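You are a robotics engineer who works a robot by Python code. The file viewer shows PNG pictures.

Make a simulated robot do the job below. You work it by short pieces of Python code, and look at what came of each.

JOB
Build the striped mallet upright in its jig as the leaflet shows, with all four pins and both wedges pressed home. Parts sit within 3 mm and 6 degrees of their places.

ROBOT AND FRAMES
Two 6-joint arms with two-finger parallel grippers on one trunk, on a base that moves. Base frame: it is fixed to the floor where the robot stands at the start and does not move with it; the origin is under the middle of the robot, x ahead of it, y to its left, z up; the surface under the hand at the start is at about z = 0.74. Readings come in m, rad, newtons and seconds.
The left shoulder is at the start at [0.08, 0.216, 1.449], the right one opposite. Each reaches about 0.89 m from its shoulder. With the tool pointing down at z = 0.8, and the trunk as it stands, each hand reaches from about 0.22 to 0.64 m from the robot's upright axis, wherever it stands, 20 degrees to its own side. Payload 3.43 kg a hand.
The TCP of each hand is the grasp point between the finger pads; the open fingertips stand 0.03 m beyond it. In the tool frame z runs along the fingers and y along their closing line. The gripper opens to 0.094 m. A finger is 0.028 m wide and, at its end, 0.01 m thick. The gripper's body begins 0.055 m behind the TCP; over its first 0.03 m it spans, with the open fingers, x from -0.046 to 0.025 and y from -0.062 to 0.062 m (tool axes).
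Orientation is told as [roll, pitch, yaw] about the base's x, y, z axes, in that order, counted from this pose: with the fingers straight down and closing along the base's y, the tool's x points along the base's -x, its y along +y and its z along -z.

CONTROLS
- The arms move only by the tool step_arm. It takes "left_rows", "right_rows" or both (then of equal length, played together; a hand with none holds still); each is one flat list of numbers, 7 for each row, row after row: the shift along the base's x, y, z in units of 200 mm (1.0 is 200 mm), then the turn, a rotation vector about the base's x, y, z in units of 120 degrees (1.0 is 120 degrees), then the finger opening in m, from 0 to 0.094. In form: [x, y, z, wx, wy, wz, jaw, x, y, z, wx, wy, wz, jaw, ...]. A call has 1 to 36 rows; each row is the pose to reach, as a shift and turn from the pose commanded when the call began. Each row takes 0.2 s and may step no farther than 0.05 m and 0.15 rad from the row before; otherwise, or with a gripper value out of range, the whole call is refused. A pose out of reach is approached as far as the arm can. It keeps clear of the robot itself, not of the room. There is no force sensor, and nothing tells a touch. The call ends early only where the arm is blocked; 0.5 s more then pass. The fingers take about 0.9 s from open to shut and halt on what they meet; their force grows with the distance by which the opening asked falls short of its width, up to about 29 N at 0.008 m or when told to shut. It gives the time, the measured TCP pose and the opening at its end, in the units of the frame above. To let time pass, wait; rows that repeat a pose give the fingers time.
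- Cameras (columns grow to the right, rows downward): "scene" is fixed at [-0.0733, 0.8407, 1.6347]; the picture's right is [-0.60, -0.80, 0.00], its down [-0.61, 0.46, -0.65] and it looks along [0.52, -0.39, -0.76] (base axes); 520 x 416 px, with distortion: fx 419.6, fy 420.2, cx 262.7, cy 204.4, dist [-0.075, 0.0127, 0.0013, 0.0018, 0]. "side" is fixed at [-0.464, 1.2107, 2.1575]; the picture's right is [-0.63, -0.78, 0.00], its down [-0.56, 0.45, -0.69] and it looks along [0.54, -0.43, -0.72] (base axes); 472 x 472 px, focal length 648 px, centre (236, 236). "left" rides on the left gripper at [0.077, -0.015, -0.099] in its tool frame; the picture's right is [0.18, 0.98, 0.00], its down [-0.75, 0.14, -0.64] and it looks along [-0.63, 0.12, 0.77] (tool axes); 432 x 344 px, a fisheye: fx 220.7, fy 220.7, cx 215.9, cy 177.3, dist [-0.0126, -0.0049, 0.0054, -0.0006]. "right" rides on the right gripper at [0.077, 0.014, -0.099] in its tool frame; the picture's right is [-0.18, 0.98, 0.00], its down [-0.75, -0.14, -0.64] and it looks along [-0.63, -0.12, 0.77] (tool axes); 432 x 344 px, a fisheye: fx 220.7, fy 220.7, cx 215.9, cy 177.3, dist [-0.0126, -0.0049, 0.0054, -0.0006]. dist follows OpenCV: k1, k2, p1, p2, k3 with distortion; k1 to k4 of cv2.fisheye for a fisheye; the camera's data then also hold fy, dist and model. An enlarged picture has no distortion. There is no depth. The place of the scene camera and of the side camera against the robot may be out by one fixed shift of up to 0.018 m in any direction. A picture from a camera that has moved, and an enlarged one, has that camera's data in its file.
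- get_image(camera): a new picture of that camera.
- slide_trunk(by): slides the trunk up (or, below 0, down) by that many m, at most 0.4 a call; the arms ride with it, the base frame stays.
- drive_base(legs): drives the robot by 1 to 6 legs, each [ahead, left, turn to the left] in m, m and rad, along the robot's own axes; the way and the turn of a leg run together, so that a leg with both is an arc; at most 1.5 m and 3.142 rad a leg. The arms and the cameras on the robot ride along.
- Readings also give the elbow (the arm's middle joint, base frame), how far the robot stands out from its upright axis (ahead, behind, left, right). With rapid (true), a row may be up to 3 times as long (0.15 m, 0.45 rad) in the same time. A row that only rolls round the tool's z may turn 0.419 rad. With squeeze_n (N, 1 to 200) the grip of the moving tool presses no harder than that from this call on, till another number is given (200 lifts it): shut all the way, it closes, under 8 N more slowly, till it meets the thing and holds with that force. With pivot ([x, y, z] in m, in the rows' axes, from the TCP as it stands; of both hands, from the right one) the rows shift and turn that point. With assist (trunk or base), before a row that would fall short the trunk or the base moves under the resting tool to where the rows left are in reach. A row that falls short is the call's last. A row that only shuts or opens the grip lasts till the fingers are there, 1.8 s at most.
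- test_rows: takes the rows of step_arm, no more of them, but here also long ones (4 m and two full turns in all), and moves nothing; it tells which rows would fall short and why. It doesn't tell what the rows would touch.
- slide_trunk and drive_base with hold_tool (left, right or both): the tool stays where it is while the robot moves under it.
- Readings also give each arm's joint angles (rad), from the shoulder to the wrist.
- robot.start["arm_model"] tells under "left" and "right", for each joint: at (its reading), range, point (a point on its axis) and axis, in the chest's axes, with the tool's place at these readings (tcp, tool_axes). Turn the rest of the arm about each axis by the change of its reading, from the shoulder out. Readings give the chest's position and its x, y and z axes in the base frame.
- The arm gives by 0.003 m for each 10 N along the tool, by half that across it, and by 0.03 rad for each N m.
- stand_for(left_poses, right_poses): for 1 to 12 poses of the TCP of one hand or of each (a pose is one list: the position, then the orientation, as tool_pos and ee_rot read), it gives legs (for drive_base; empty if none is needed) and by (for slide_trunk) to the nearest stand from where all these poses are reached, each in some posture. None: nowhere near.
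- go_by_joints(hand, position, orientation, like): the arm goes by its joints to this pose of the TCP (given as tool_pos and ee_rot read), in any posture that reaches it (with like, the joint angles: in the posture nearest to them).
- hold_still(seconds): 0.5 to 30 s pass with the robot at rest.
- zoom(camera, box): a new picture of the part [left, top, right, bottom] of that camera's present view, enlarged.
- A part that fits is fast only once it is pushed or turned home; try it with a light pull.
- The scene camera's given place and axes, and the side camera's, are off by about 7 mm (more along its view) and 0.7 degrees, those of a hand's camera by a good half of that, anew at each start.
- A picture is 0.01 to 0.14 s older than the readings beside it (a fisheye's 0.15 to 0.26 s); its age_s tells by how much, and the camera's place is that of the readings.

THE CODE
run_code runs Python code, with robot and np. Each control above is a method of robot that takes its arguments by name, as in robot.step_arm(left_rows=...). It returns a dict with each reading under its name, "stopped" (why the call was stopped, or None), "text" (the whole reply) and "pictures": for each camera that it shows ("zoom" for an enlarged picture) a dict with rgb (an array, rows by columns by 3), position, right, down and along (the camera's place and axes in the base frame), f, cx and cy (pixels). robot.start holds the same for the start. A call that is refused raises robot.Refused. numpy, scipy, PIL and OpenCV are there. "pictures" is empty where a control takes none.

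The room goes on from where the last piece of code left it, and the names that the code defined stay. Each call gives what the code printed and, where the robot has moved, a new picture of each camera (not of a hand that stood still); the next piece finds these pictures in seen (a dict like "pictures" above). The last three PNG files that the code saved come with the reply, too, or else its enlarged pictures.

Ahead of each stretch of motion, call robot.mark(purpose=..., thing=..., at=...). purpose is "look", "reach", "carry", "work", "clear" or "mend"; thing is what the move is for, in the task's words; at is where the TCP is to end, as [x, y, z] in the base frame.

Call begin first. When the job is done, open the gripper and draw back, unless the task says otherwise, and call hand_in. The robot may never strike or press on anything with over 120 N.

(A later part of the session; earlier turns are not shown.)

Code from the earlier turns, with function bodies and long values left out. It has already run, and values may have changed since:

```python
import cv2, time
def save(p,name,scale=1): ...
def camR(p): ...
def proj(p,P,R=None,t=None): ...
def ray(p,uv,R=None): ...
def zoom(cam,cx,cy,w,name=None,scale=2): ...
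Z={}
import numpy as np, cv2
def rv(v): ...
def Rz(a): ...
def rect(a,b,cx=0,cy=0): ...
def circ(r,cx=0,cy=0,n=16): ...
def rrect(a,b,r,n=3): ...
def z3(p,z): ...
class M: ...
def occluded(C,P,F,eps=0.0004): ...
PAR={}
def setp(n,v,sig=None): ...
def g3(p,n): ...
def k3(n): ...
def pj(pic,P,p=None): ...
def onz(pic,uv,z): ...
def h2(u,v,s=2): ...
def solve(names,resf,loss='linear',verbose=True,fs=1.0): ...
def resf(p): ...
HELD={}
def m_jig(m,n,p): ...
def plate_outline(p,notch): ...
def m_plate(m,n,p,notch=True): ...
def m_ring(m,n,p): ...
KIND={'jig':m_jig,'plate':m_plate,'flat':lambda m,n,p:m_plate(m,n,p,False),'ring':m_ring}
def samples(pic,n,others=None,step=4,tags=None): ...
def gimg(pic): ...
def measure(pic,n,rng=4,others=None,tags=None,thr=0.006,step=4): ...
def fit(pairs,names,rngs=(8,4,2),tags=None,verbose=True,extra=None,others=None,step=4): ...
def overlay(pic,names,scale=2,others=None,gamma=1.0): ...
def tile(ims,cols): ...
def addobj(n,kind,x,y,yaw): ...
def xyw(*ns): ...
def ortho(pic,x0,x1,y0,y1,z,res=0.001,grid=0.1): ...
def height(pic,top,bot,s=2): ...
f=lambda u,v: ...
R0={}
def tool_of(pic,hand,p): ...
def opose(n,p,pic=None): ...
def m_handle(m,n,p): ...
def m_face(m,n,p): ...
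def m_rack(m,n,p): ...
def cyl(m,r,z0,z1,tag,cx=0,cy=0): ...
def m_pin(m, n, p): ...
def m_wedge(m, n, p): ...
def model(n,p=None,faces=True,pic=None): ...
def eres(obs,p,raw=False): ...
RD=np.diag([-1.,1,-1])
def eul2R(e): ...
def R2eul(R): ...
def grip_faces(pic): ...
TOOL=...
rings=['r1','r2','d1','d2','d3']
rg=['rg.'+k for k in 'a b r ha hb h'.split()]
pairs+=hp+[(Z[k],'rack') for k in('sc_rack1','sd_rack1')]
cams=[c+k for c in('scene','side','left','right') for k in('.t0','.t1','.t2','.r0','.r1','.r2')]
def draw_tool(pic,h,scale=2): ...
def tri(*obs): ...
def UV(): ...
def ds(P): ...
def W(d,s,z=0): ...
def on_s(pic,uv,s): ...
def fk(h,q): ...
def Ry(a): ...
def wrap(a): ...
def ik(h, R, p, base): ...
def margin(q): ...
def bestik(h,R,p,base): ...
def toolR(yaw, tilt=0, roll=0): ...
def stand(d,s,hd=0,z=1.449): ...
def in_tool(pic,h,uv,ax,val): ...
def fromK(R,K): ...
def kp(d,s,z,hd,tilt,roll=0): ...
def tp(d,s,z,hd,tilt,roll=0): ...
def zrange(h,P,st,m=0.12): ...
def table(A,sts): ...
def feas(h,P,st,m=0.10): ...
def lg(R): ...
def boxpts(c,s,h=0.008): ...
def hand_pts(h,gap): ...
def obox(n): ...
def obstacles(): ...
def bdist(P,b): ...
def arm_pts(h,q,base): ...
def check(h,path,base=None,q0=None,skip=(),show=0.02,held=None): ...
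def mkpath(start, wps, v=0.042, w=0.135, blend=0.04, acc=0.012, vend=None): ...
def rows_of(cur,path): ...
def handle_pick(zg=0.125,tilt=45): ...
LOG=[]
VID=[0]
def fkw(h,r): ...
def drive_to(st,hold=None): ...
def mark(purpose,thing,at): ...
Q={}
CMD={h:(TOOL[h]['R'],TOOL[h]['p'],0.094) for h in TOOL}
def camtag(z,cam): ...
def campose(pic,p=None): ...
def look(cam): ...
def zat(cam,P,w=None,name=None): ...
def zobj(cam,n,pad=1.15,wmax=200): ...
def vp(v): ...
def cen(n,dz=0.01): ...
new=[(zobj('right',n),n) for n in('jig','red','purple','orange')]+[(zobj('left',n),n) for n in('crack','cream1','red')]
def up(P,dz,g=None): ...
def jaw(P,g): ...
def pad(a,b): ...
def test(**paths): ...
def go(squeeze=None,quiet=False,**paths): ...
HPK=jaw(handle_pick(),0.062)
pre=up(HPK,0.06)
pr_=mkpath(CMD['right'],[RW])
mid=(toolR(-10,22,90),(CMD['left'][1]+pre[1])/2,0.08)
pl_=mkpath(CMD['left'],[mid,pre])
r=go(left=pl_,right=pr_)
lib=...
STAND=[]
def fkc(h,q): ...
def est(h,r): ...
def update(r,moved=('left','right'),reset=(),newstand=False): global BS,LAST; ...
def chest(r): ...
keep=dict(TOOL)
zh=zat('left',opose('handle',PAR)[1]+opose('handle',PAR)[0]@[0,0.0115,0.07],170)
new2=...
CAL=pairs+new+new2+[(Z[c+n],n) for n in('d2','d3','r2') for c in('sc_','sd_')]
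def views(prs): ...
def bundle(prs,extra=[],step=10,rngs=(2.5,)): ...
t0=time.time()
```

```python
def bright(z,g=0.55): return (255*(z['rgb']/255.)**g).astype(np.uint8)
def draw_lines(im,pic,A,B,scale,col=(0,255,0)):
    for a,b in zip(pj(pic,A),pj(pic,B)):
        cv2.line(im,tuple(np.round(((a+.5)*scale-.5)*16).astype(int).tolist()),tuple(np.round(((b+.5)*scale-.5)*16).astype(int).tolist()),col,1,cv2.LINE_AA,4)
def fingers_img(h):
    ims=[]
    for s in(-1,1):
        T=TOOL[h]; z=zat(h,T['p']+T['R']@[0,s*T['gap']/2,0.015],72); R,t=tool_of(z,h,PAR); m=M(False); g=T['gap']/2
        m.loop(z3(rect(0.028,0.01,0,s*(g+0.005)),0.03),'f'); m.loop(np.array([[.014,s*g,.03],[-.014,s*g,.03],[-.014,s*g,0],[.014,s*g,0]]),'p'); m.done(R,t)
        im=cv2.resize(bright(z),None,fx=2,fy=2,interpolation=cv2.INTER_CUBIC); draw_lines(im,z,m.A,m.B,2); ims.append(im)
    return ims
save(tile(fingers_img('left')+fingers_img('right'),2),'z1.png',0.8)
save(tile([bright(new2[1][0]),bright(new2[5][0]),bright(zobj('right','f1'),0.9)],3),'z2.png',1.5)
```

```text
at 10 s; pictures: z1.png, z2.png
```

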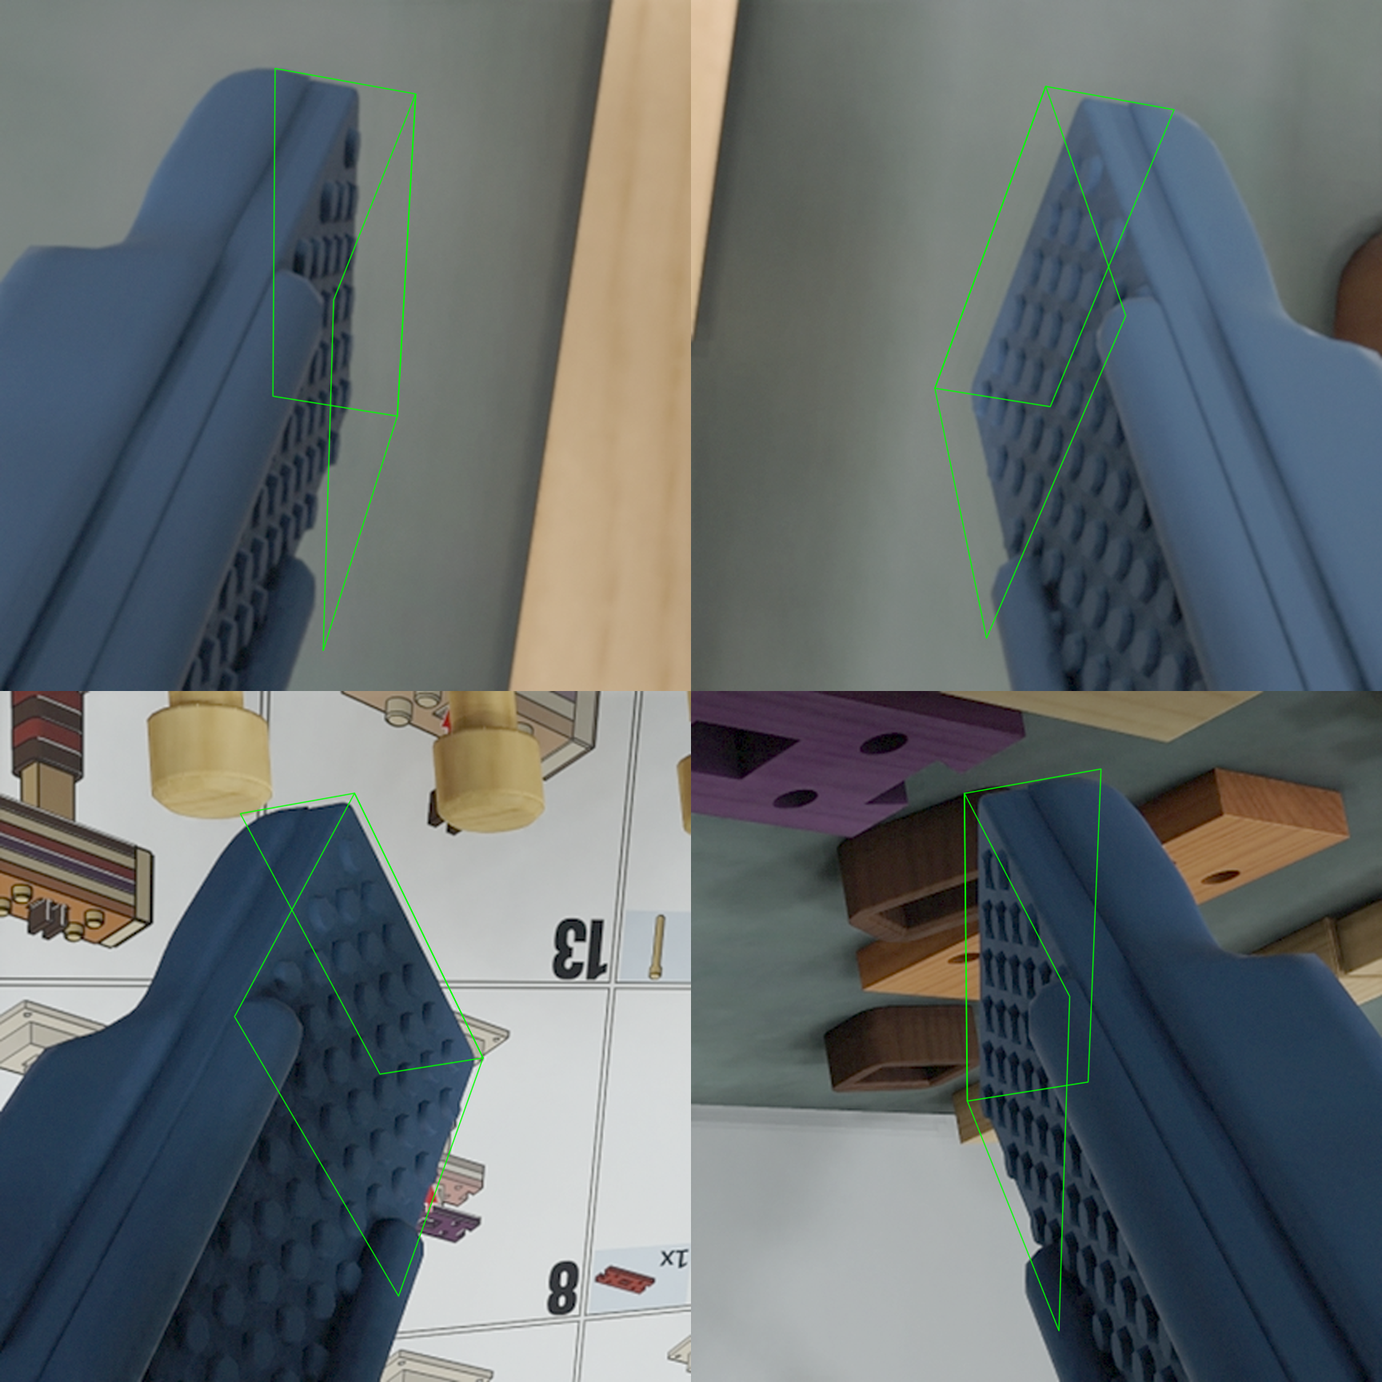

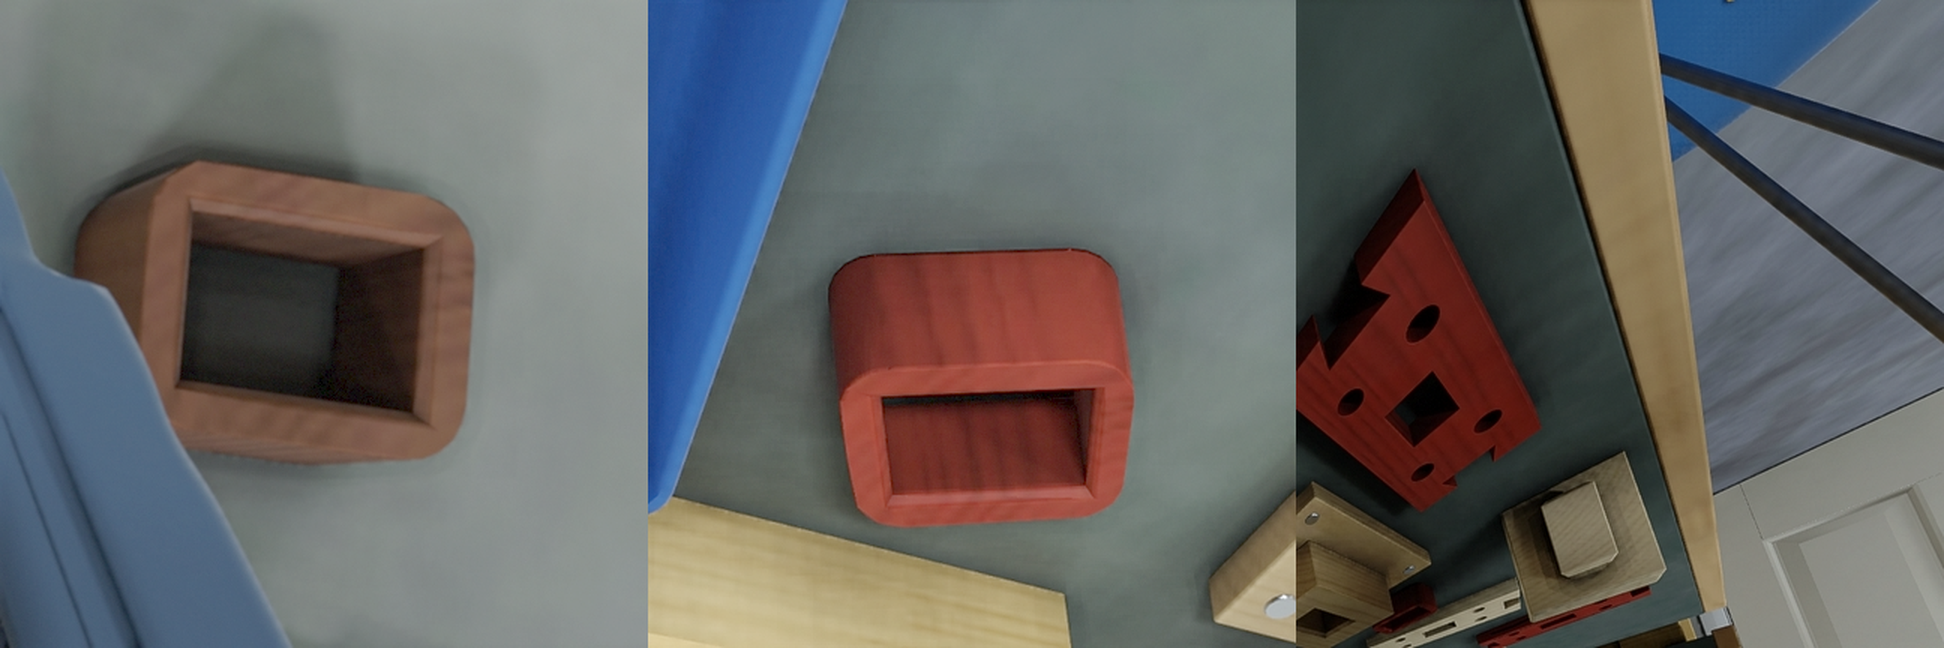

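```python
def m_ring(m,n,p):
    h=p['rg.h'];c=p['rg.c'];o=rrect(p['rg.a'],p['rg.b'],p['rg.r'])
    a,b=z3(o,h),z3(o,0); m.loop(a,'top');m.loop(b,'bot');m.wall(a,b)
    L=[z3(rect(p['rg.ha']+2*c,p['rg.hb']+2*c),h),z3(rect(p['rg.ha'],p['rg.hb']),h-c),z3(rect(p['rg.ha'],p['rg.hb']),p['rg.cb']),z3(rect(p['rg.ha']+2*c,p['rg.hb']+2*c),0)]
    for l,t in zip(L,['ch','htop','hbot','chb']): m.loop(l,t)
    for x,y in zip(L[:-1],L[1:]): m.wall(x,y)
    m.seg(L[1],L[2],'hvert'); m.face(a,L[0]); m.face(b,L[3])
KIND['ring']=m_ring
setp('rg.ha',.0372);setp('rg.hb',.0243);setp('rg.c',.0017);setp('rg.cb',.0015,0.001)
fit([new2[1],new2[2],new2[5],(Z['r_r2'],'r2')]+[(Z[c+n],n) for n in rings for c in('sc_','sd_')],xyw(*rings)+rg+['rg.c','rg.cb'],rngs=(6,4,3))
def adj(h,P):
    # command that brings the estimated pose to P, given the present offset in position
    R,t=tool_of({'tool':TOOL},h,PAR); return (P[0],P[1]-(t-CMD[h][1]),P[2])
def hold(n,h):
    Rt,pt=tool_of({'tool':TOOL},h,PAR); R,t=opose(n,PAR); HELD[n]=dict(hand=h,R=Rt.T@R,t=Rt.T@(t-pt))
    for i in range(3): setp(n+'.ht%d'%i,0,0.002); setp(n+'.hr%d'%i,0,0.02)
HPK=adj('left',jaw(handle_pick(),0.056))
p=mkpath(CMD['left'],[HPK]); check('left',p)
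mark('reach','handle',HPK[1])
r=go(left=p+[jaw(HPK,0.0)])
hold('handle','left')
```

```text
r1.x=424.77(0.03) r1.y=465.51(0.03) r1.yaw=283.89(2.27) r2.x=530.15(0.02) r2.y=198.23(0.02) r2.yaw=-832.72(1.36) d1.x=588.94(0.04) d1.y=516.78(0.03) d1.yaw=-71.51(2.52) d2.x=690.53(0.02) d2.y=683.45(0.02) d2.yaw=-1061.96(1.21) d3.x=791.49(0.03) d3.y=570.78(0.03) d3.yaw=-1008.61(2.37) rg.a=51.22(0.04) rg.b=39.23(0.03) rg.r=8.68(0.07) rg.ha=36.84(0.03) rg.hb=24.86(0.03) rg.h=21.43(0.02) rg.c=1.23(0.02) rg.cb=1.10(0.04)
left/d2 326/332 med 0.37; left/d3 237/238 med 0.35; right/r2 405/405 med 0.43; right/r2 290/293 med 0.45; scene/r1 255/255 med 0.22; side/r1 224/224 med 0.24; scene/r2 194/194 med 0.28; side/r2 178/178 med 0.27; scene/d1 226/226 med 0.24; side/d1 205/205 med 0.29; scene/d2 231/231 med 0.22; side/d2 211/211 med 0.21; scene/d3 195/195 med 0.19; side/d3 186/186 med 0.23
left rows 4 unreach [] margin 0.39  dq 0.09 | table:tip 3@3, handle1:tip 10@3
left est-cmd [-0.3  0.8  1.5] [-0.   4.9 -4.2] read-fk [ 0.2  1.3 -0.6] gap 0.0355
t 12.3 stopped None base [-0.453  0.258] hd -31.9 trunk 1.4000
at 12 s; pictures: scene, left, side
```

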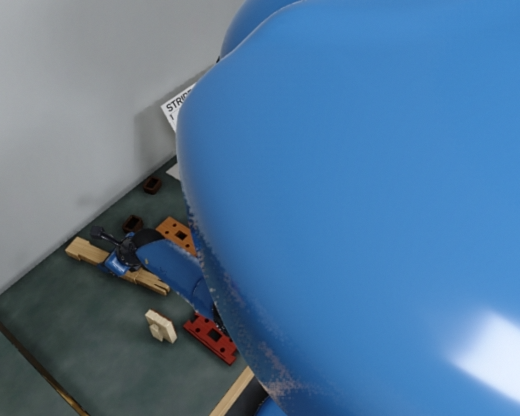

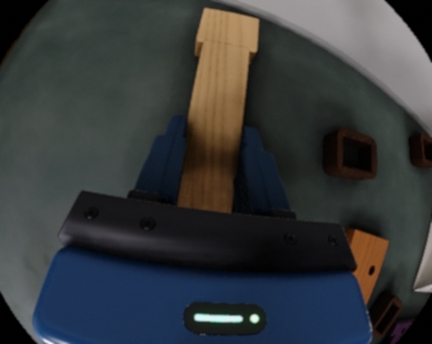

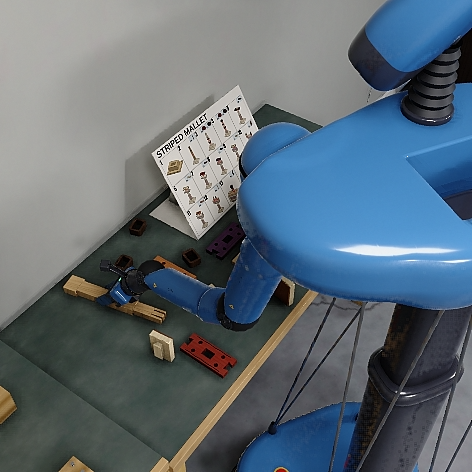

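```python
lib=r'''
def rel(n):
    h=HELD[n]; return h['R']@rv(g3(PAR,n+'.hr')),h['t']+h['R']@g3(PAR,n+'.ht')
def tool_for(n,Ro,to,near=None,g=0.0,sym=True):
    Rr,tr=rel(n); c=[Ro]+([Ro@Rz(np.pi)] if sym else [])
    near=CMD[HELD[n]['hand']][0] if near is None else near
    Ro=min(c,key=lambda x:np.linalg.norm(lg(x@Rr.T@near.T))); R=Ro@Rr.T
    return (R,np.array(to)-R@tr,g)
def hp(n): return k3(n+'.ht')+k3(n+'.hr')
def JR(): return Rz(PAR['jig.yaw'])
def show(n):
    R,t=opose(n,PAR); E=JR().T@R
    if E[0,0]<0: E=E@Rz(np.pi)
    e=np.degrees(lg(E)); print(n,'d,s,z(mm over table)',np.round((ds(t)-[0,0,PAR['tz']])*1000,2),'rot about u,-v,z (deg)',np.round(e,2))
'''
open('lib11.py','w').write(lib); exec(lib)
zh=zat('left',opose('handle',PAR)[1]+opose('handle',PAR)[0]@[0,0.0115,0.07],190)
zh2=zat('left',opose('handle',PAR)[1]+opose('handle',PAR)[0]@[0,0.0115,0.02],90)
fit([(zh,'handle'),(zh2,'handle')],hp('handle'),rngs=(8,4,2))
tz=PAR['tz']
HOV=tool_for('handle',JR(),W(0,0,tz+0.046+0.012),near=toolR(0,45))
c=CMD['left']; hd0=np.degrees(PAR['handle.yaw']-PAR['jig.yaw'])-90
w1=(c[0],c[1]+[0,0,0.06],0); w2=(toolR(6,45,90),W(0.08,0.22,0.94),0); w3=up(HOV,0.035)
p=mkpath(c,[w1,w2,w3,HOV],blend=0.06); print(check('left',p,show=0.05))
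test(left=p)
```

```text
handle.ht0=-0.63(0.03) handle.ht1=0.63(0.06) handle.ht2=-0.97(0.07) handle.hr0=-9.08(0.79) handle.hr1=-3.52(0.54) handle.hr2=2.73(1.16)
left/handle 165/166 med 0.29; left/handle 266/272 med 0.11
left rows 27 unreach [] margin 0.39  dq 0.18 | table:held 11@0, jigk:held 12@26, table:tip 15@0, wall:held 30@0, jigb:held 47@26
[-0.7573  0.1548  0.      1.6384 -0.748  -1.5509  1.2297]
every row is in reach
at 12 s; pictures: scene, side, 106_zoom.png, 107_zoom.png
```

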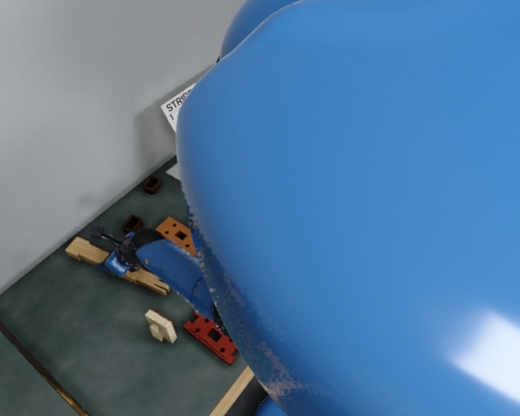

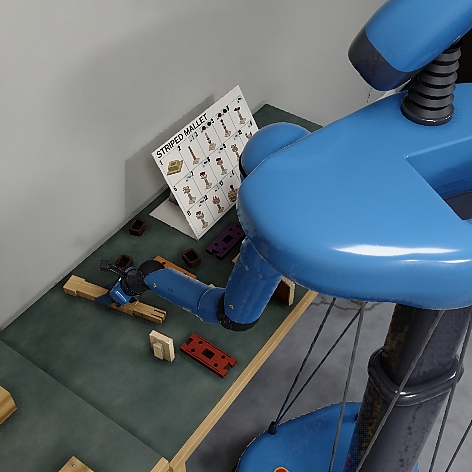

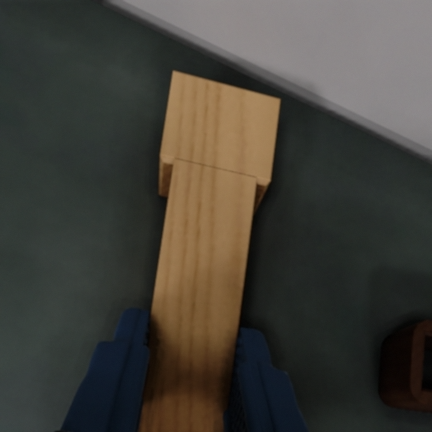

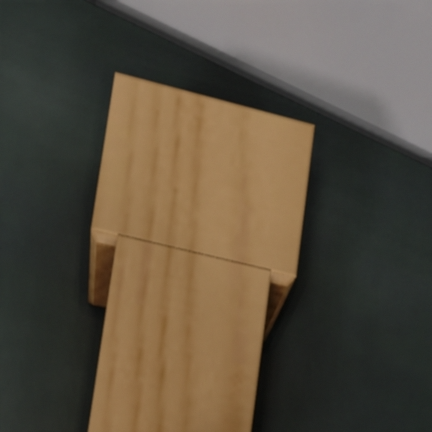

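```python
mark('carry','handle',HOV[1]-[0,0,0.047])
r=go(left=p)
Rh,th=opose('handle',PAR)
zl=zat('left',th+Rh@[0,0,0.06],190); zl2=zat('left',th+Rh@[0,0,0.0],100)
zr=zat('right',th+Rh@[0,0,0.0],80); zr2=zat('right',th+Rh@[0,0,0.05],100)
save(tile([overlay(z,['handle','jig'],1) for z in(zl,zl2,zr,zr2)],4),'z1.png')
```

```text
left est-cmd [ 0.  -0.4  1.1] [-1.6 -0.8 -3.7] read-fk [-0.7  0.  -1.6] gap 0.0355
t 18.7 stopped None base [-0.453  0.258] hd -32.0 trunk 1.4000
at 19 s; pictures: scene, left, side, z1.png
```

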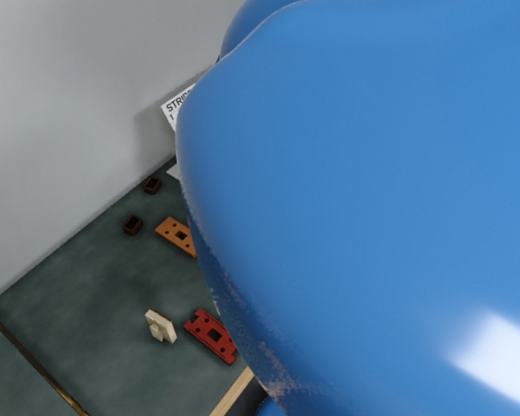

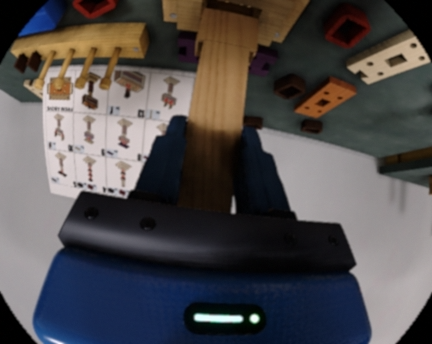

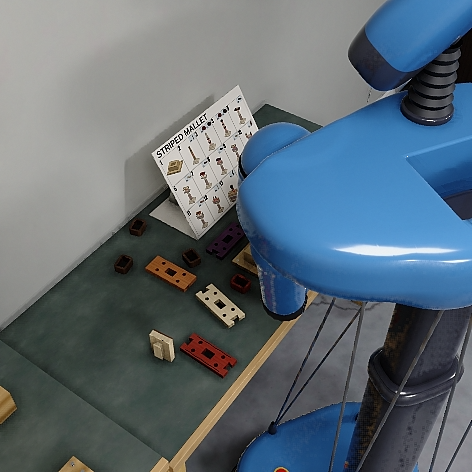

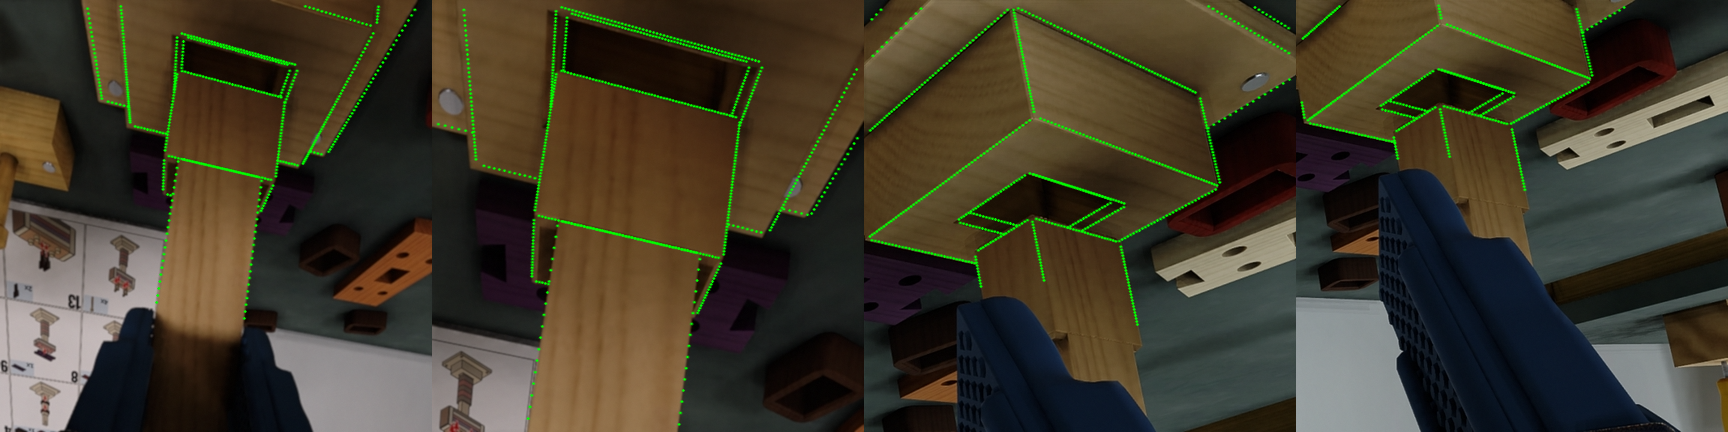

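```python
vl=TOOL['left']['view']; vr=TOOL['right']['view']
new3=[(zl,'jig'),(zobj('left','cream1'),'cream1'),(zobj('left','orange'),'orange'),(zobj('left','rack'),'rack'),(zobj('left','r1'),'r1')]
fit(new3,vp(vl),rngs=(10,6,3,2))
fit([(zl,'handle'),(zl2,'handle'),(zr,'handle')],hp('handle'),rngs=(5,3,2))
print(np.round(g3(PAR,vl+'.t')*1000,2)); show('handle')
fit([(zl,'handle'),(zl2,'handle'),(zr,'handle'),(zl2,'jig'),(zr,'jig')]+new3,hp('handle')+vp(vl),rngs=(3,2))
show('handle')
save(tile([overlay(z,['handle','jig'],2,gamma=0.7) for z in(zl2,zr)],2),'z1.png')
```

```text
left8.t0=-0.71(0.06) left8.t1=1.30(0.05) left8.t2=-1.25(0.04) left8.r0=3.11(0.16) left8.r1=-0.22(0.21) left8.r2=1.70(0.16)
left/jig 269/270 med 0.68; left/cream1 367/368 med 0.36; left/orange 389/389 med 0.26; left/rack 198/209 med 0.31; left/r1 202/209 med 0.41
handle.ht0=-0.68(0.03) handle.ht1=0.02(0.04) handle.ht2=-1.55(0.05) handle.hr0=-7.14(0.76) handle.hr1=-2.51(0.59) handle.hr2=-0.99(1.10)
left/handle 165/166 med 0.28; left/handle 254/256 med 0.14; right/handle 74/79 med 0.50
[-0.71  1.3  -1.25]
handle d,s,z(mm over table) [ 0.39  1.17 57.25] rot about u,-v,z (deg) [ 0.03 -0.01 -0.33]
handle.ht0=-0.69(0.03) handle.ht1=0.06(0.05) handle.ht2=-1.50(0.05) handle.hr0=-7.69(0.78) handle.hr1=-2.54(0.59) handle.hr2=-1.48(1.11) left8.t0=-0.75(0.04) left8.t1=1.09(0.03) left8.t2=-1.38(0.04) left8.r0=3.78(0.14) left8.r1=-0.31(0.18) left8.r2=1.74(0.13)
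left/handle 165/166 med 0.28; left/handle 254/256 med 0.14; right/handle 74/79 med 0.43; left/jig 289/294 med 0.39; right/jig 448/457 med 1.00; left/jig 270/271 med 0.59; left/cream1 367/368 med 0.40; left/orange 389/389 med 0.29; left/rack 199/209 med 0.50; left/r1 201/209 med 0.47
handle d,s,z(mm over table) [ 0.3   1.06 57.19] rot about u,-v,z (deg) [-0.01 -0.05 -0.35]
at 19 s; pictures: z1.png
```

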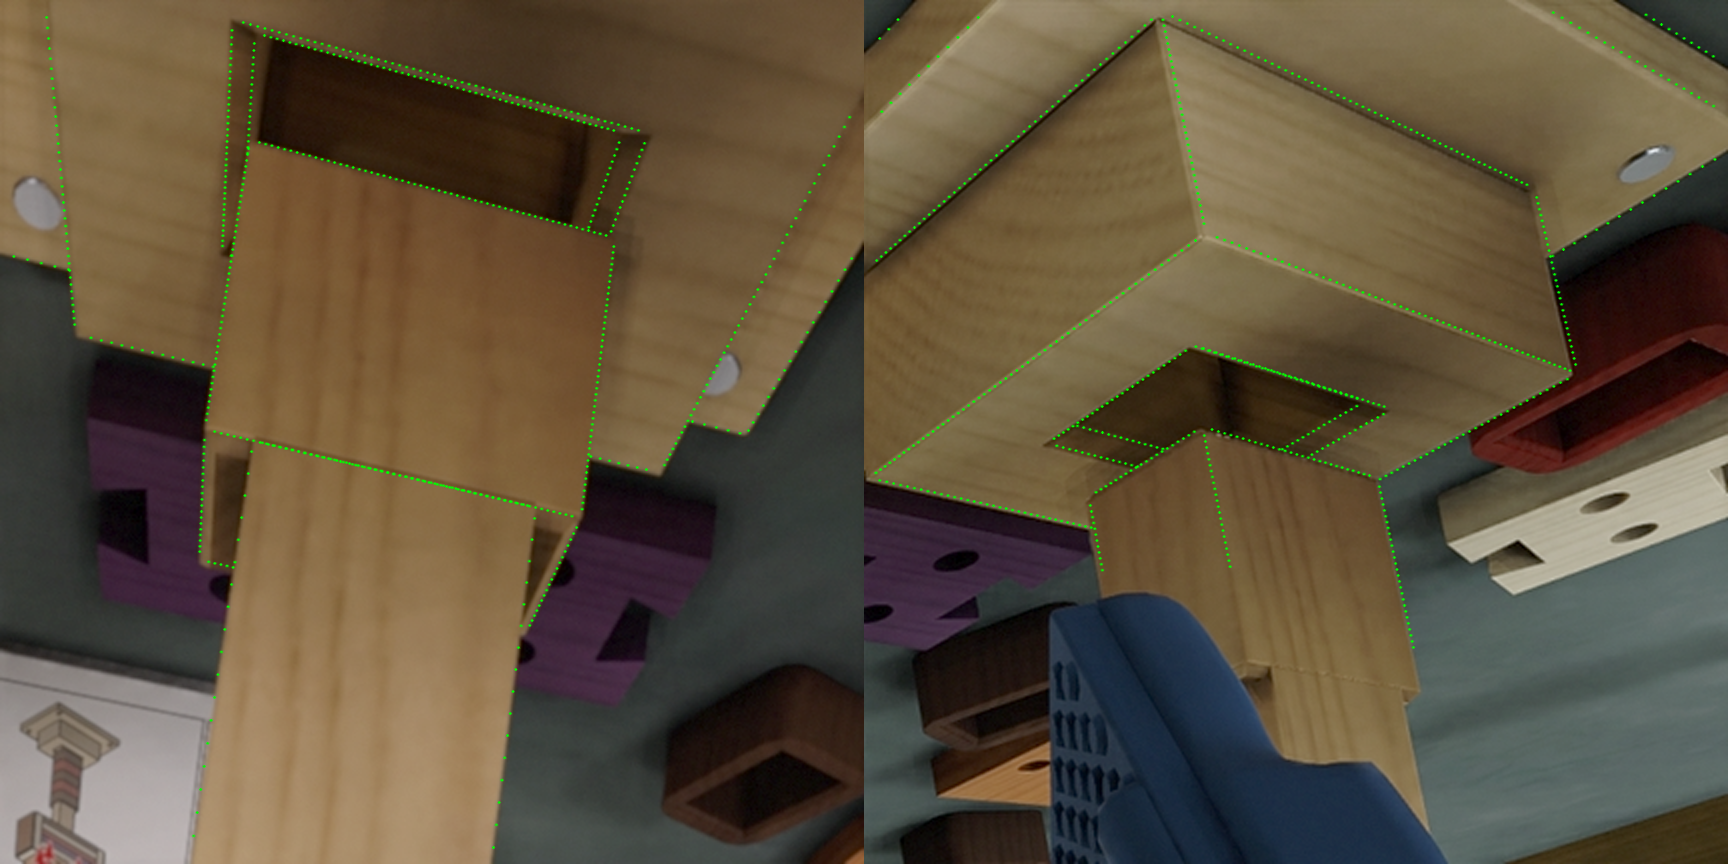

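```python
def cmd_for(n,Ro,to,g=None):
    h=HELD[n]['hand']; R,t=opose(n,PAR); Ro=min([Ro,Ro@Rz(np.pi)],key=lambda x:np.linalg.norm(lg(x@R.T)))
    dR=Ro@R.T; c=CMD[h]; Rt,pt=tool_of({'tool':TOOL},h,PAR)
    return (dR@c[0],c[1]+(np.array(to)+dR@(pt-t)-pt),c[2] if g is None else g)
def lin(a,b,n):
    r_=lg(b[0]@a[0].T); return [(rv(r_*t)@a[0],a[1]+(b[1]-a[1])*t,a[2]+(b[2]-a[2])*t) for t in np.arange(1,n+1)/n]
CAL+=new3
c=CMD['left']; a=cmd_for('handle',JR(),W(0,0,tz+0.051)); b=cmd_for('handle',JR(),W(0,0,tz+0.008))
p=lin(c,a,2)+lin(a,b,7)
mark('carry','handle',b[1]); r=go(left=p)
zr=zat('right',W(0,0,tz+0.046),72); zl=zat('left',W(0,0,tz+0.05),150)
vl=TOOL['left']['view']
fit([(zl,'jig'),(zobj('left','cream1'),'cream1'),(zobj('left','orange'),'orange')],vp(vl),rngs=(10,6,3,2))
fit([(zl,'handle'),(zr,'handle')],hp('handle'),rngs=(8,5,3,2)); show('handle')
save(tile([overlay(z,['handle','jig'],2,gamma=0.7) for z in(zl,zr)],2),'z1.png')
```

```text
left est-cmd [0.6 0.  3.7] [ 1.8 -4.3  1.1] read-fk [-0.7 -0.4  0.1] gap 0.0355
t 20.9 stopped None base [-0.453  0.258] hd -32.0 trunk 1.4000
left9.t0=-0.76(0.06) left9.t1=-0.03(0.04) left9.t2=-0.12(0.05) left9.r0=4.51(0.20) left9.r1=2.98(0.23) left9.r2=0.71(0.18)
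left/jig 400/403 med 0.30; left/cream1 328/329 med 0.36; left/orange 375/377 med 0.39
handle.ht0=-0.63(0.09) handle.ht1=0.18(0.16) handle.ht2=-2.33(0.06) handle.hr0=2.53(3.07) handle.hr1=-1.75(1.32) handle.hr2=-1.30(2.22)
left/handle 126/129 med 0.35; right/handle 113/116 med 0.57
handle d,s,z(mm over table) [ 0.39 -0.2  11.08] rot about u,-v,z (deg) [ 0.51 -0.17  0.23]
at 21 s; pictures: scene, left, side, z1.png
```

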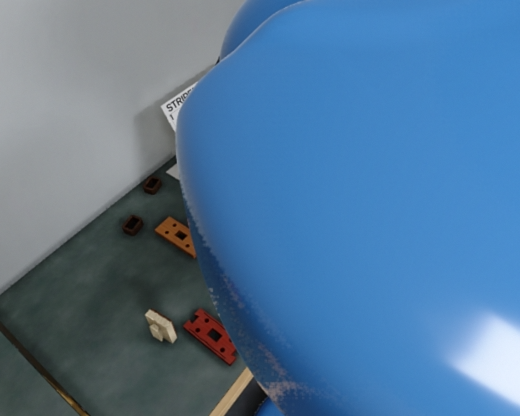

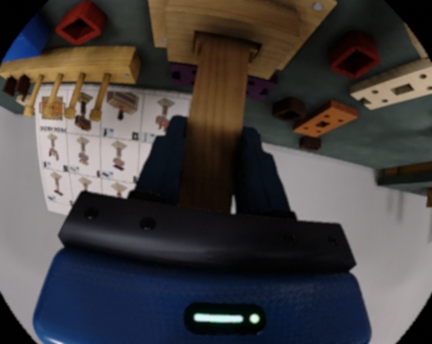

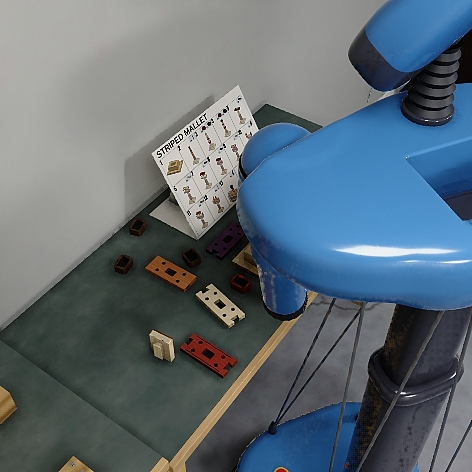

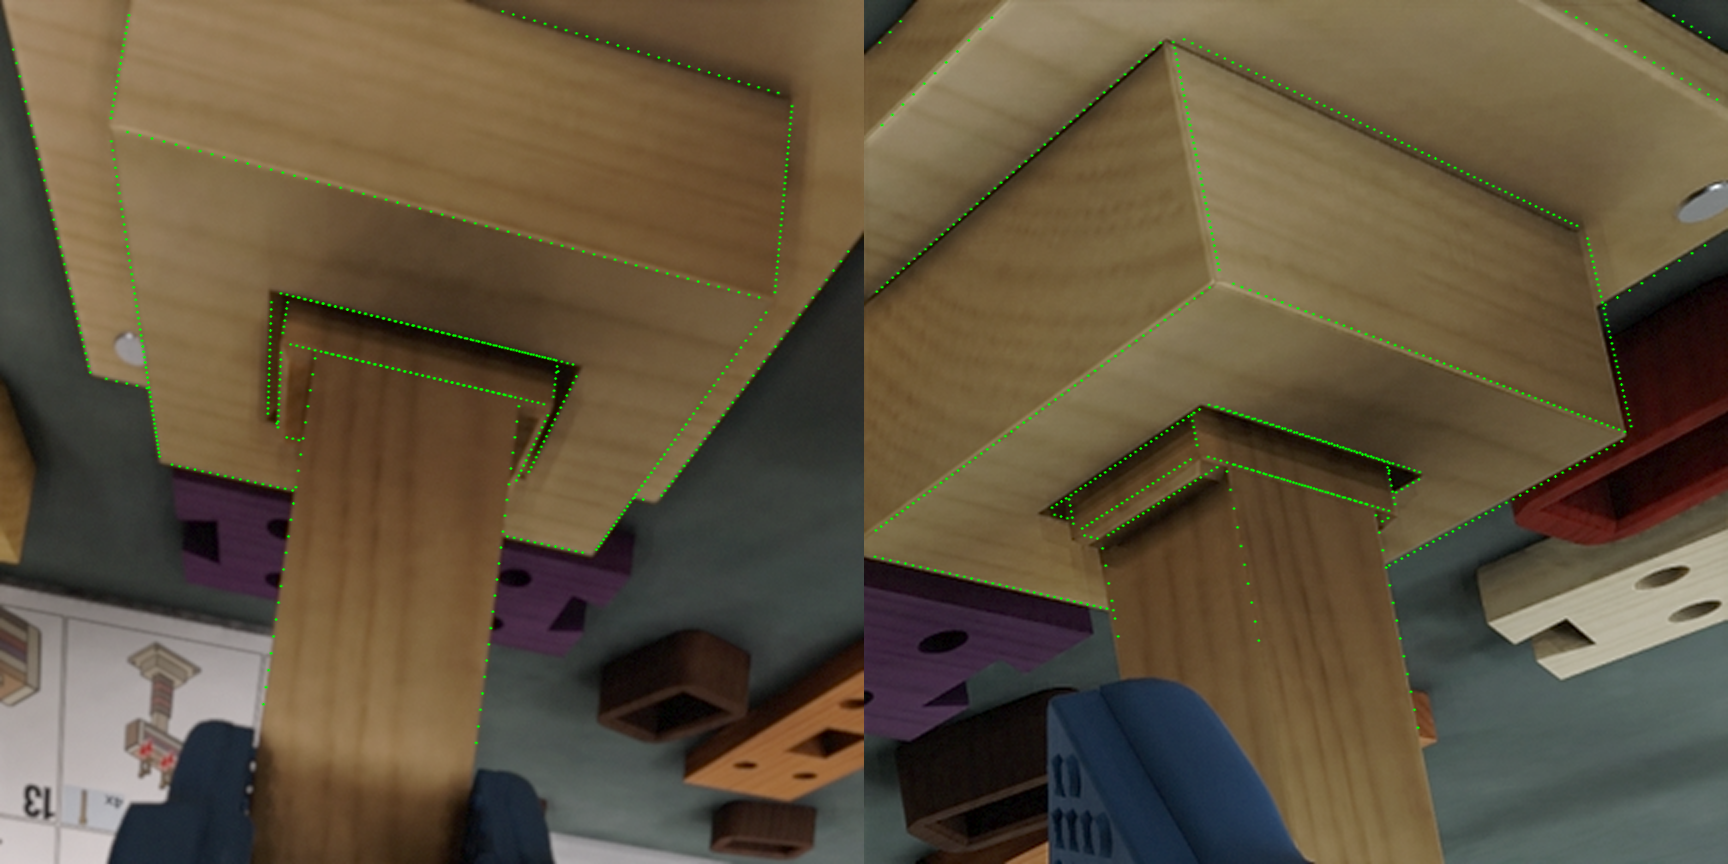

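```python
lib=r'''
def release(n,upright=True):
    R,t=opose(n,PAR); del HELD[n]; R0.pop(n,None)
    yaw=np.arctan2(R[1,0],R[0,0]); setp(n+'.x',t[0]);setp(n+'.y',t[1]);setp(n+'.z',t[2]-PAR['tz']);setp(n+'.yaw',yaw);setp(n+'.rx',0);setp(n+'.ry',0)
def place(n,d,s,z,yaw=0):
    HELD.pop(n,None); R0.pop(n,None); P=W(d,s); setp(n+'.x',P[0]);setp(n+'.y',P[1]);setp(n+'.z',z);setp(n+'.yaw',PAR['jig.yaw']+yaw);setp(n+'.rx',0);setp(n+'.ry',0)
def hdg(n): return np.degrees(PAR[n+'.yaw']-PAR['jig.yaw'])+90
def near_ang(a,to,per=90): return a+per*np.round((to-a)/per)
def grasp(n,hd,tilt,e,zK,g,roll=0,per=90,off=(0,0,0)):
    hd=near_ang(hdg(n),hd,per); R=toolR(hd,tilt,roll); f=Rz(PAR['jig.yaw']-np.pi/2+np.radians(hd))[:,0]
    Ro,K=opose(n,PAR); K=K+Ro@np.array(off)-e*f+[0,0,zK]
    return (R,K-0.03*R[:,2]-0.014*R[:,0]*(1 if roll==0 else -1),g)
def shift(P,d=0,s=0,z=0,g=None):
    u,v=UV(); return (P[0],P[1]+d*v+s*u+[0,0,z],P[2] if g is None else g)
def back(P,l,dz=0,g=None): return (P[0],P[1]-l*P[0][:,2]+[0,0,dz],P[2] if g is None else g)
'''
open('lib12.py','w').write(lib); exec(lib)
place('handle',0,0,0.011)
c=CMD['left']; o=up(c,0.002,0.060)
G=grasp('d1',-20,48,0.006,0.0025,0.054)
w1=shift(o,d=-0.06,z=0.005); w2=(toolR(-12,47),W(-0.05,0.13,0.87),0.058); w3=back(G,0.03,0.035)
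p=[o]+mkpath(o,[w1,w2,w3,G],vend=(0.01,0.008)); check('left',p,show=0.03)
```

```text
left rows 14 unreach [] margin 0.48  dq 0.17 | table:tip 2@13, orange:tip 7@13, d1:tip 7@12, r1:cam 9@13, handle1:tip 12@0, cream1:cam 15@13, purple:tip 15@13, handle2:bump 20@0
at 21 s; pictures: none, as the robot has not moved
```

```python
src=open('lib6.py').read().replace("G.append(a[2]+(b[2]-a[2])*t)","G.append(b[2])").replace("Gi=np.interp(ti,np.arange(n),G)","Gi=G[np.minimum(n-1,np.round(ti).astype(int))]")
open('lib6.py','w').write(src); exec(src)
G=grasp('d1',-20,48,0.006,0.0020,0.052)
w1=shift(o,d=-0.06,z=0.005); w2=(toolR(-12,47),W(-0.05,0.13,0.87),0.060); w3=back(G,0.03,0.035)
mark('clear','handle',w1[1])
r=go(left=[up(c,0.002),o])
mark('reach','first dark ring',G[1])
p=mkpath(o,[w1,w2,w3,G],vend=(0.01,0.008)); check('left',p,show=0.012)
r=go(left=p+[jaw(G,0)])
hold('d1','left')
z=zobj('left','d1'); fit([(z,'d1')],hp('d1'),rngs=(12,8,4,3)); show('d1')
zr=zat('right',W(0,0,tz+0.07),80)
save(tile([overlay(z,['d1'],1,gamma=0.6),overlay(zr,['handle','jig'],1,gamma=0.7)],2),'z1.png')
```

```text
left est-cmd [ 0.3 -0.6  1.6] [ 1.8 -4.3 -0.4] read-fk [ 0.3 -0.1 -0.2] gap 0.0595
t 21.8 stopped None base [-0.452  0.258] hd -32.0 trunk 1.4000
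left rows 13 unreach [] margin 0.48  dq 0.17 | table:tip 2@12, d1:tip 6@11, orange:fing 8@12, r1:cam 9@12, handle1:tip 12@0
left est-cmd [ 1.1 -0.4  2.3] [-1.9  2.8  0.1] read-fk [ 0.4  0.  -1.2] gap 0.0377
t 26.1 stopped None base [-0.452  0.258] hd -32.0 trunk 1.4000
d1.ht0=-1.93(0.07) d1.ht1=-0.86(0.02) d1.ht2=0.62(0.02) d1.hr0=0.46(0.77) d1.hr1=4.51(0.38) d1.hr2=-0.67(1.48)
left/d1 403/412 med 0.27
d1 d,s,z(mm over table) [160.36 133.08   0.62] rot about u,-v,z (deg) [ 0.13 -0.24 69.7 ]
at 26 s; pictures: scene, left, side, z1.png
```

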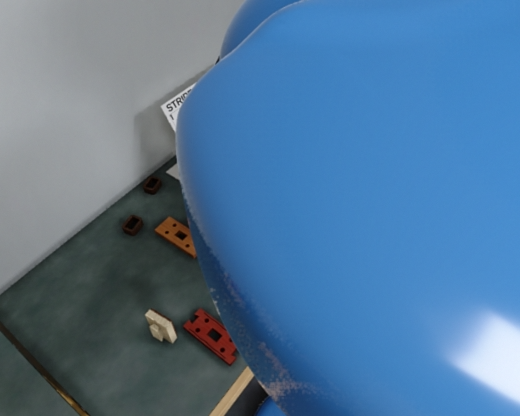

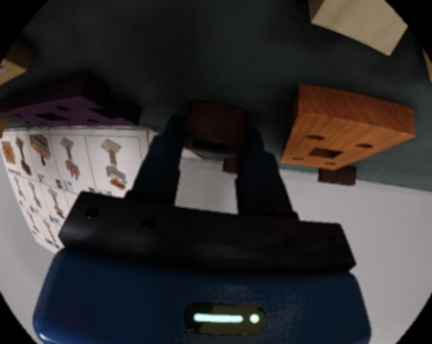

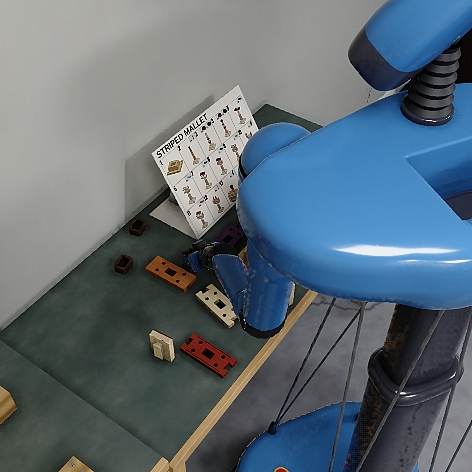

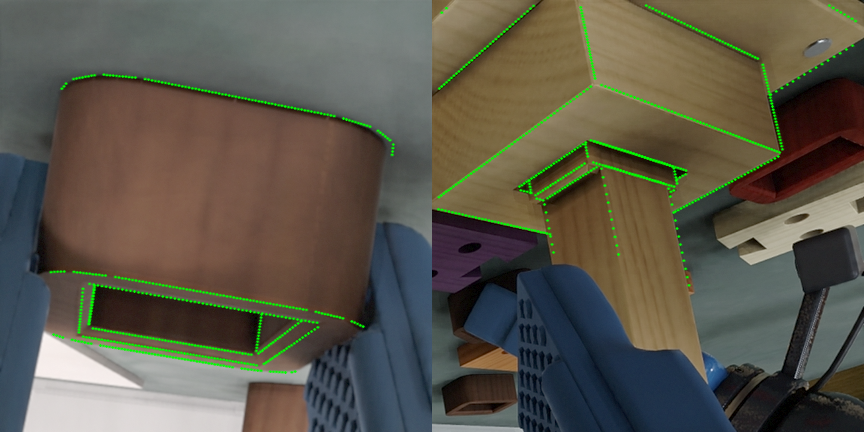

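```python
c=CMD['left']
HOV=tool_for('d1',JR(),W(0,0,tz+0.311+0.010),near=toolR(-90,48))
w1=up(c,0.05); w2=(toolR(-70,48),W(0.04,0.10,1.07),0); w3=shift(HOV,s=0.02,z=0.018)
p=mkpath(c,[w1,w2,w3,HOV],blend=0.05); check('left',p,show=0.03)
mark('carry','first dark ring',HOV[1]-[0,0,0.27])
r=go(left=p)
z=zat('left',W(0,0,tz+0.315),110); z2=zat('left',W(0,0,tz+0.25),130)
save(tile([overlay(x,['d1','handle'],2,gamma=0.6) for x in(z,z2)],2),'z1.png')
```

```text
left rows 14 unreach [] margin 0.30  dq 0.24 | table:held 9@0, handle2:held 10@10, table:tip 12@0, handle2:tip 14@13, r1:cam 18@0, orange:held 21@0, cream1:cam 25@0
left est-cmd [-1.3  1.3 -2. ] [-2.  -4.1 -0.4] read-fk [ 0.  0. -1.] gap 0.0377
t 29.4 stopped None base [-0.452  0.258] hd -32.0 trunk 1.4000
at 29 s; pictures: scene, left, side, z1.png
```

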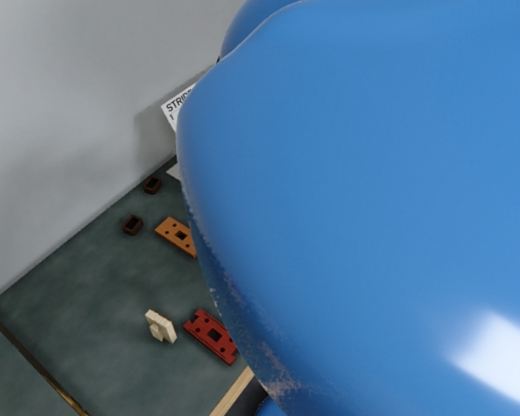

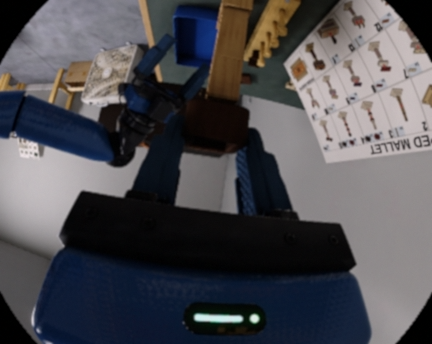

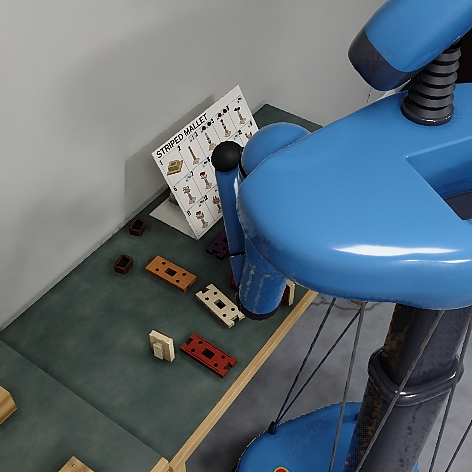

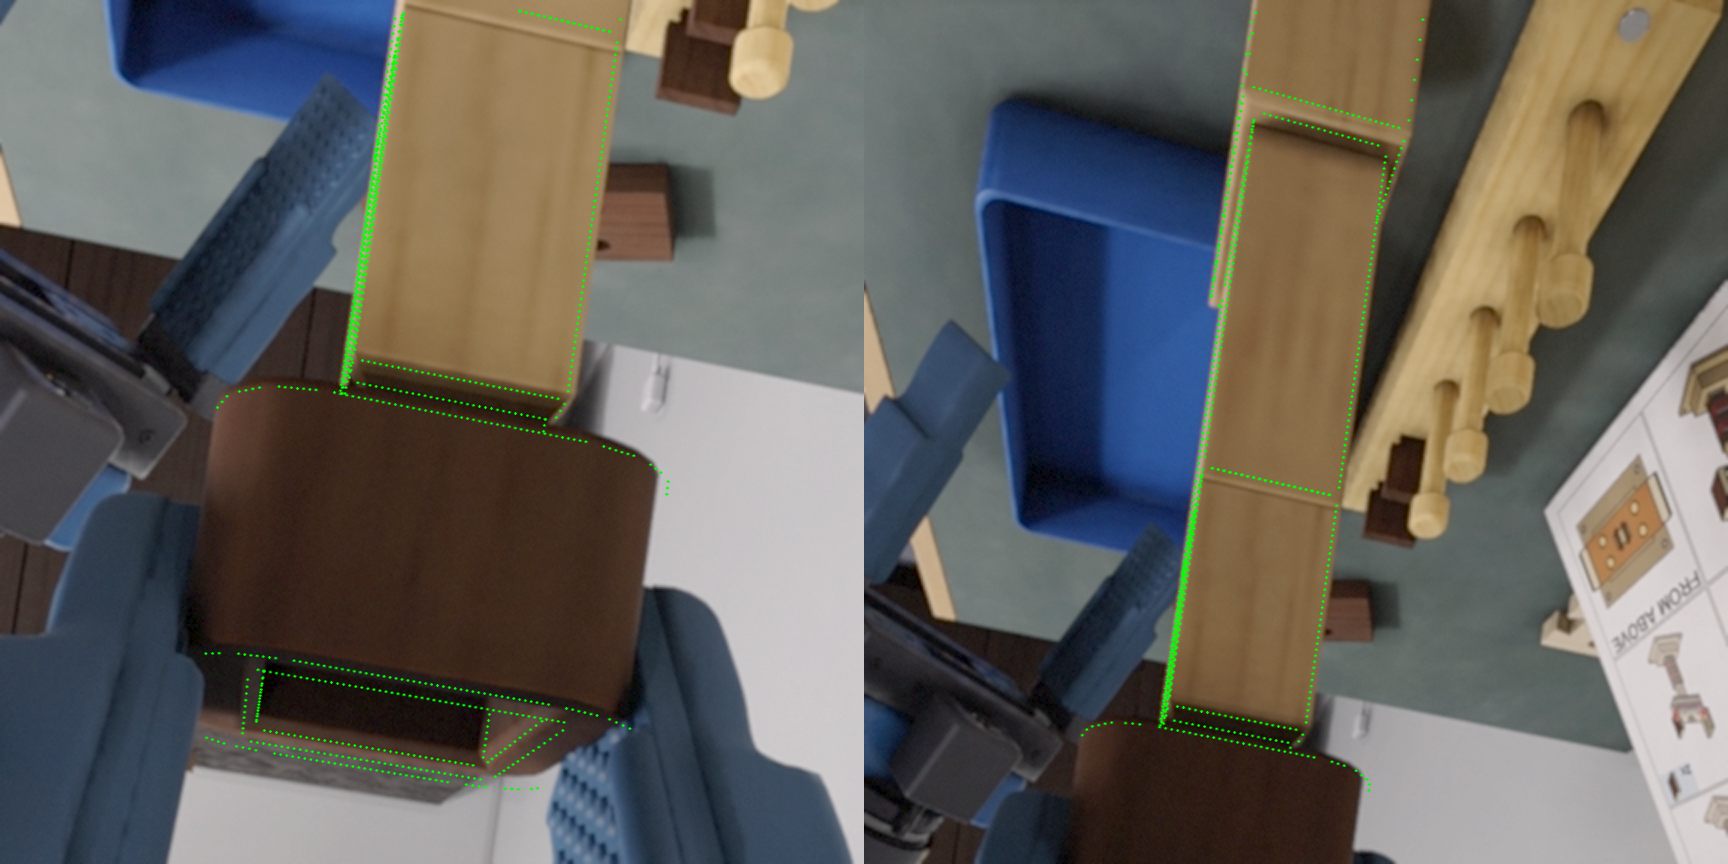

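```python
g=robot.get_image(camera='left'); print(g['text'][:300], g['pictures']['left']['age_s'], g['pictures']['left']['position'], r['pictures']['left']['position'])
def align_ring(n,h,refs):
    v=TOOL[h]['view']
    z=zat(h,W(0,0,tz+0.318),110); z2=zat(h,W(0,0,tz+0.25),130)
    rf=[(zobj(h,o),o) for o in refs]
    if rf: fit(rf,vp(v),rngs=(10,6,3))
    fit([(z,n)],hp(n),rngs=(8,4,3))
    setp('handle.rx',0,0.005);setp('handle.ry',0,0.005)
    fit([(z,'handle'),(z2,'handle')]+rf,vp(v)+['handle.rx','handle.ry'],rngs=(10,6,3))
    show(n); show('handle'); R,t=opose('handle',PAR); print('tip',np.round(ds(t+R@[0,0,.3])*1000,2))
    save(tile([overlay(x,[n,'handle'],1,gamma=0.6) for x in(z,z2)]+[overlay(x,[o],1) for x,o in rf],4),'z1.png')
    return z,z2,rf
z,z2,rf=align_ring('d1','left',['rack','dark'])
```

```text
Traceback (most recent call last):
  File "code39", line 2, in <module>
    g=robot.get_image(camera='left'); print(g['text'][:300], g['pictures']['left']['age_s'], g['pictures']['left']['position'], r['pictures']['left']['position'])
                                                                                                                                ~~~~~~~~~~~~~^^^^^^^^
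KeyError: 'left'
at 29 s; pictures: none, as the robot has not moved
```

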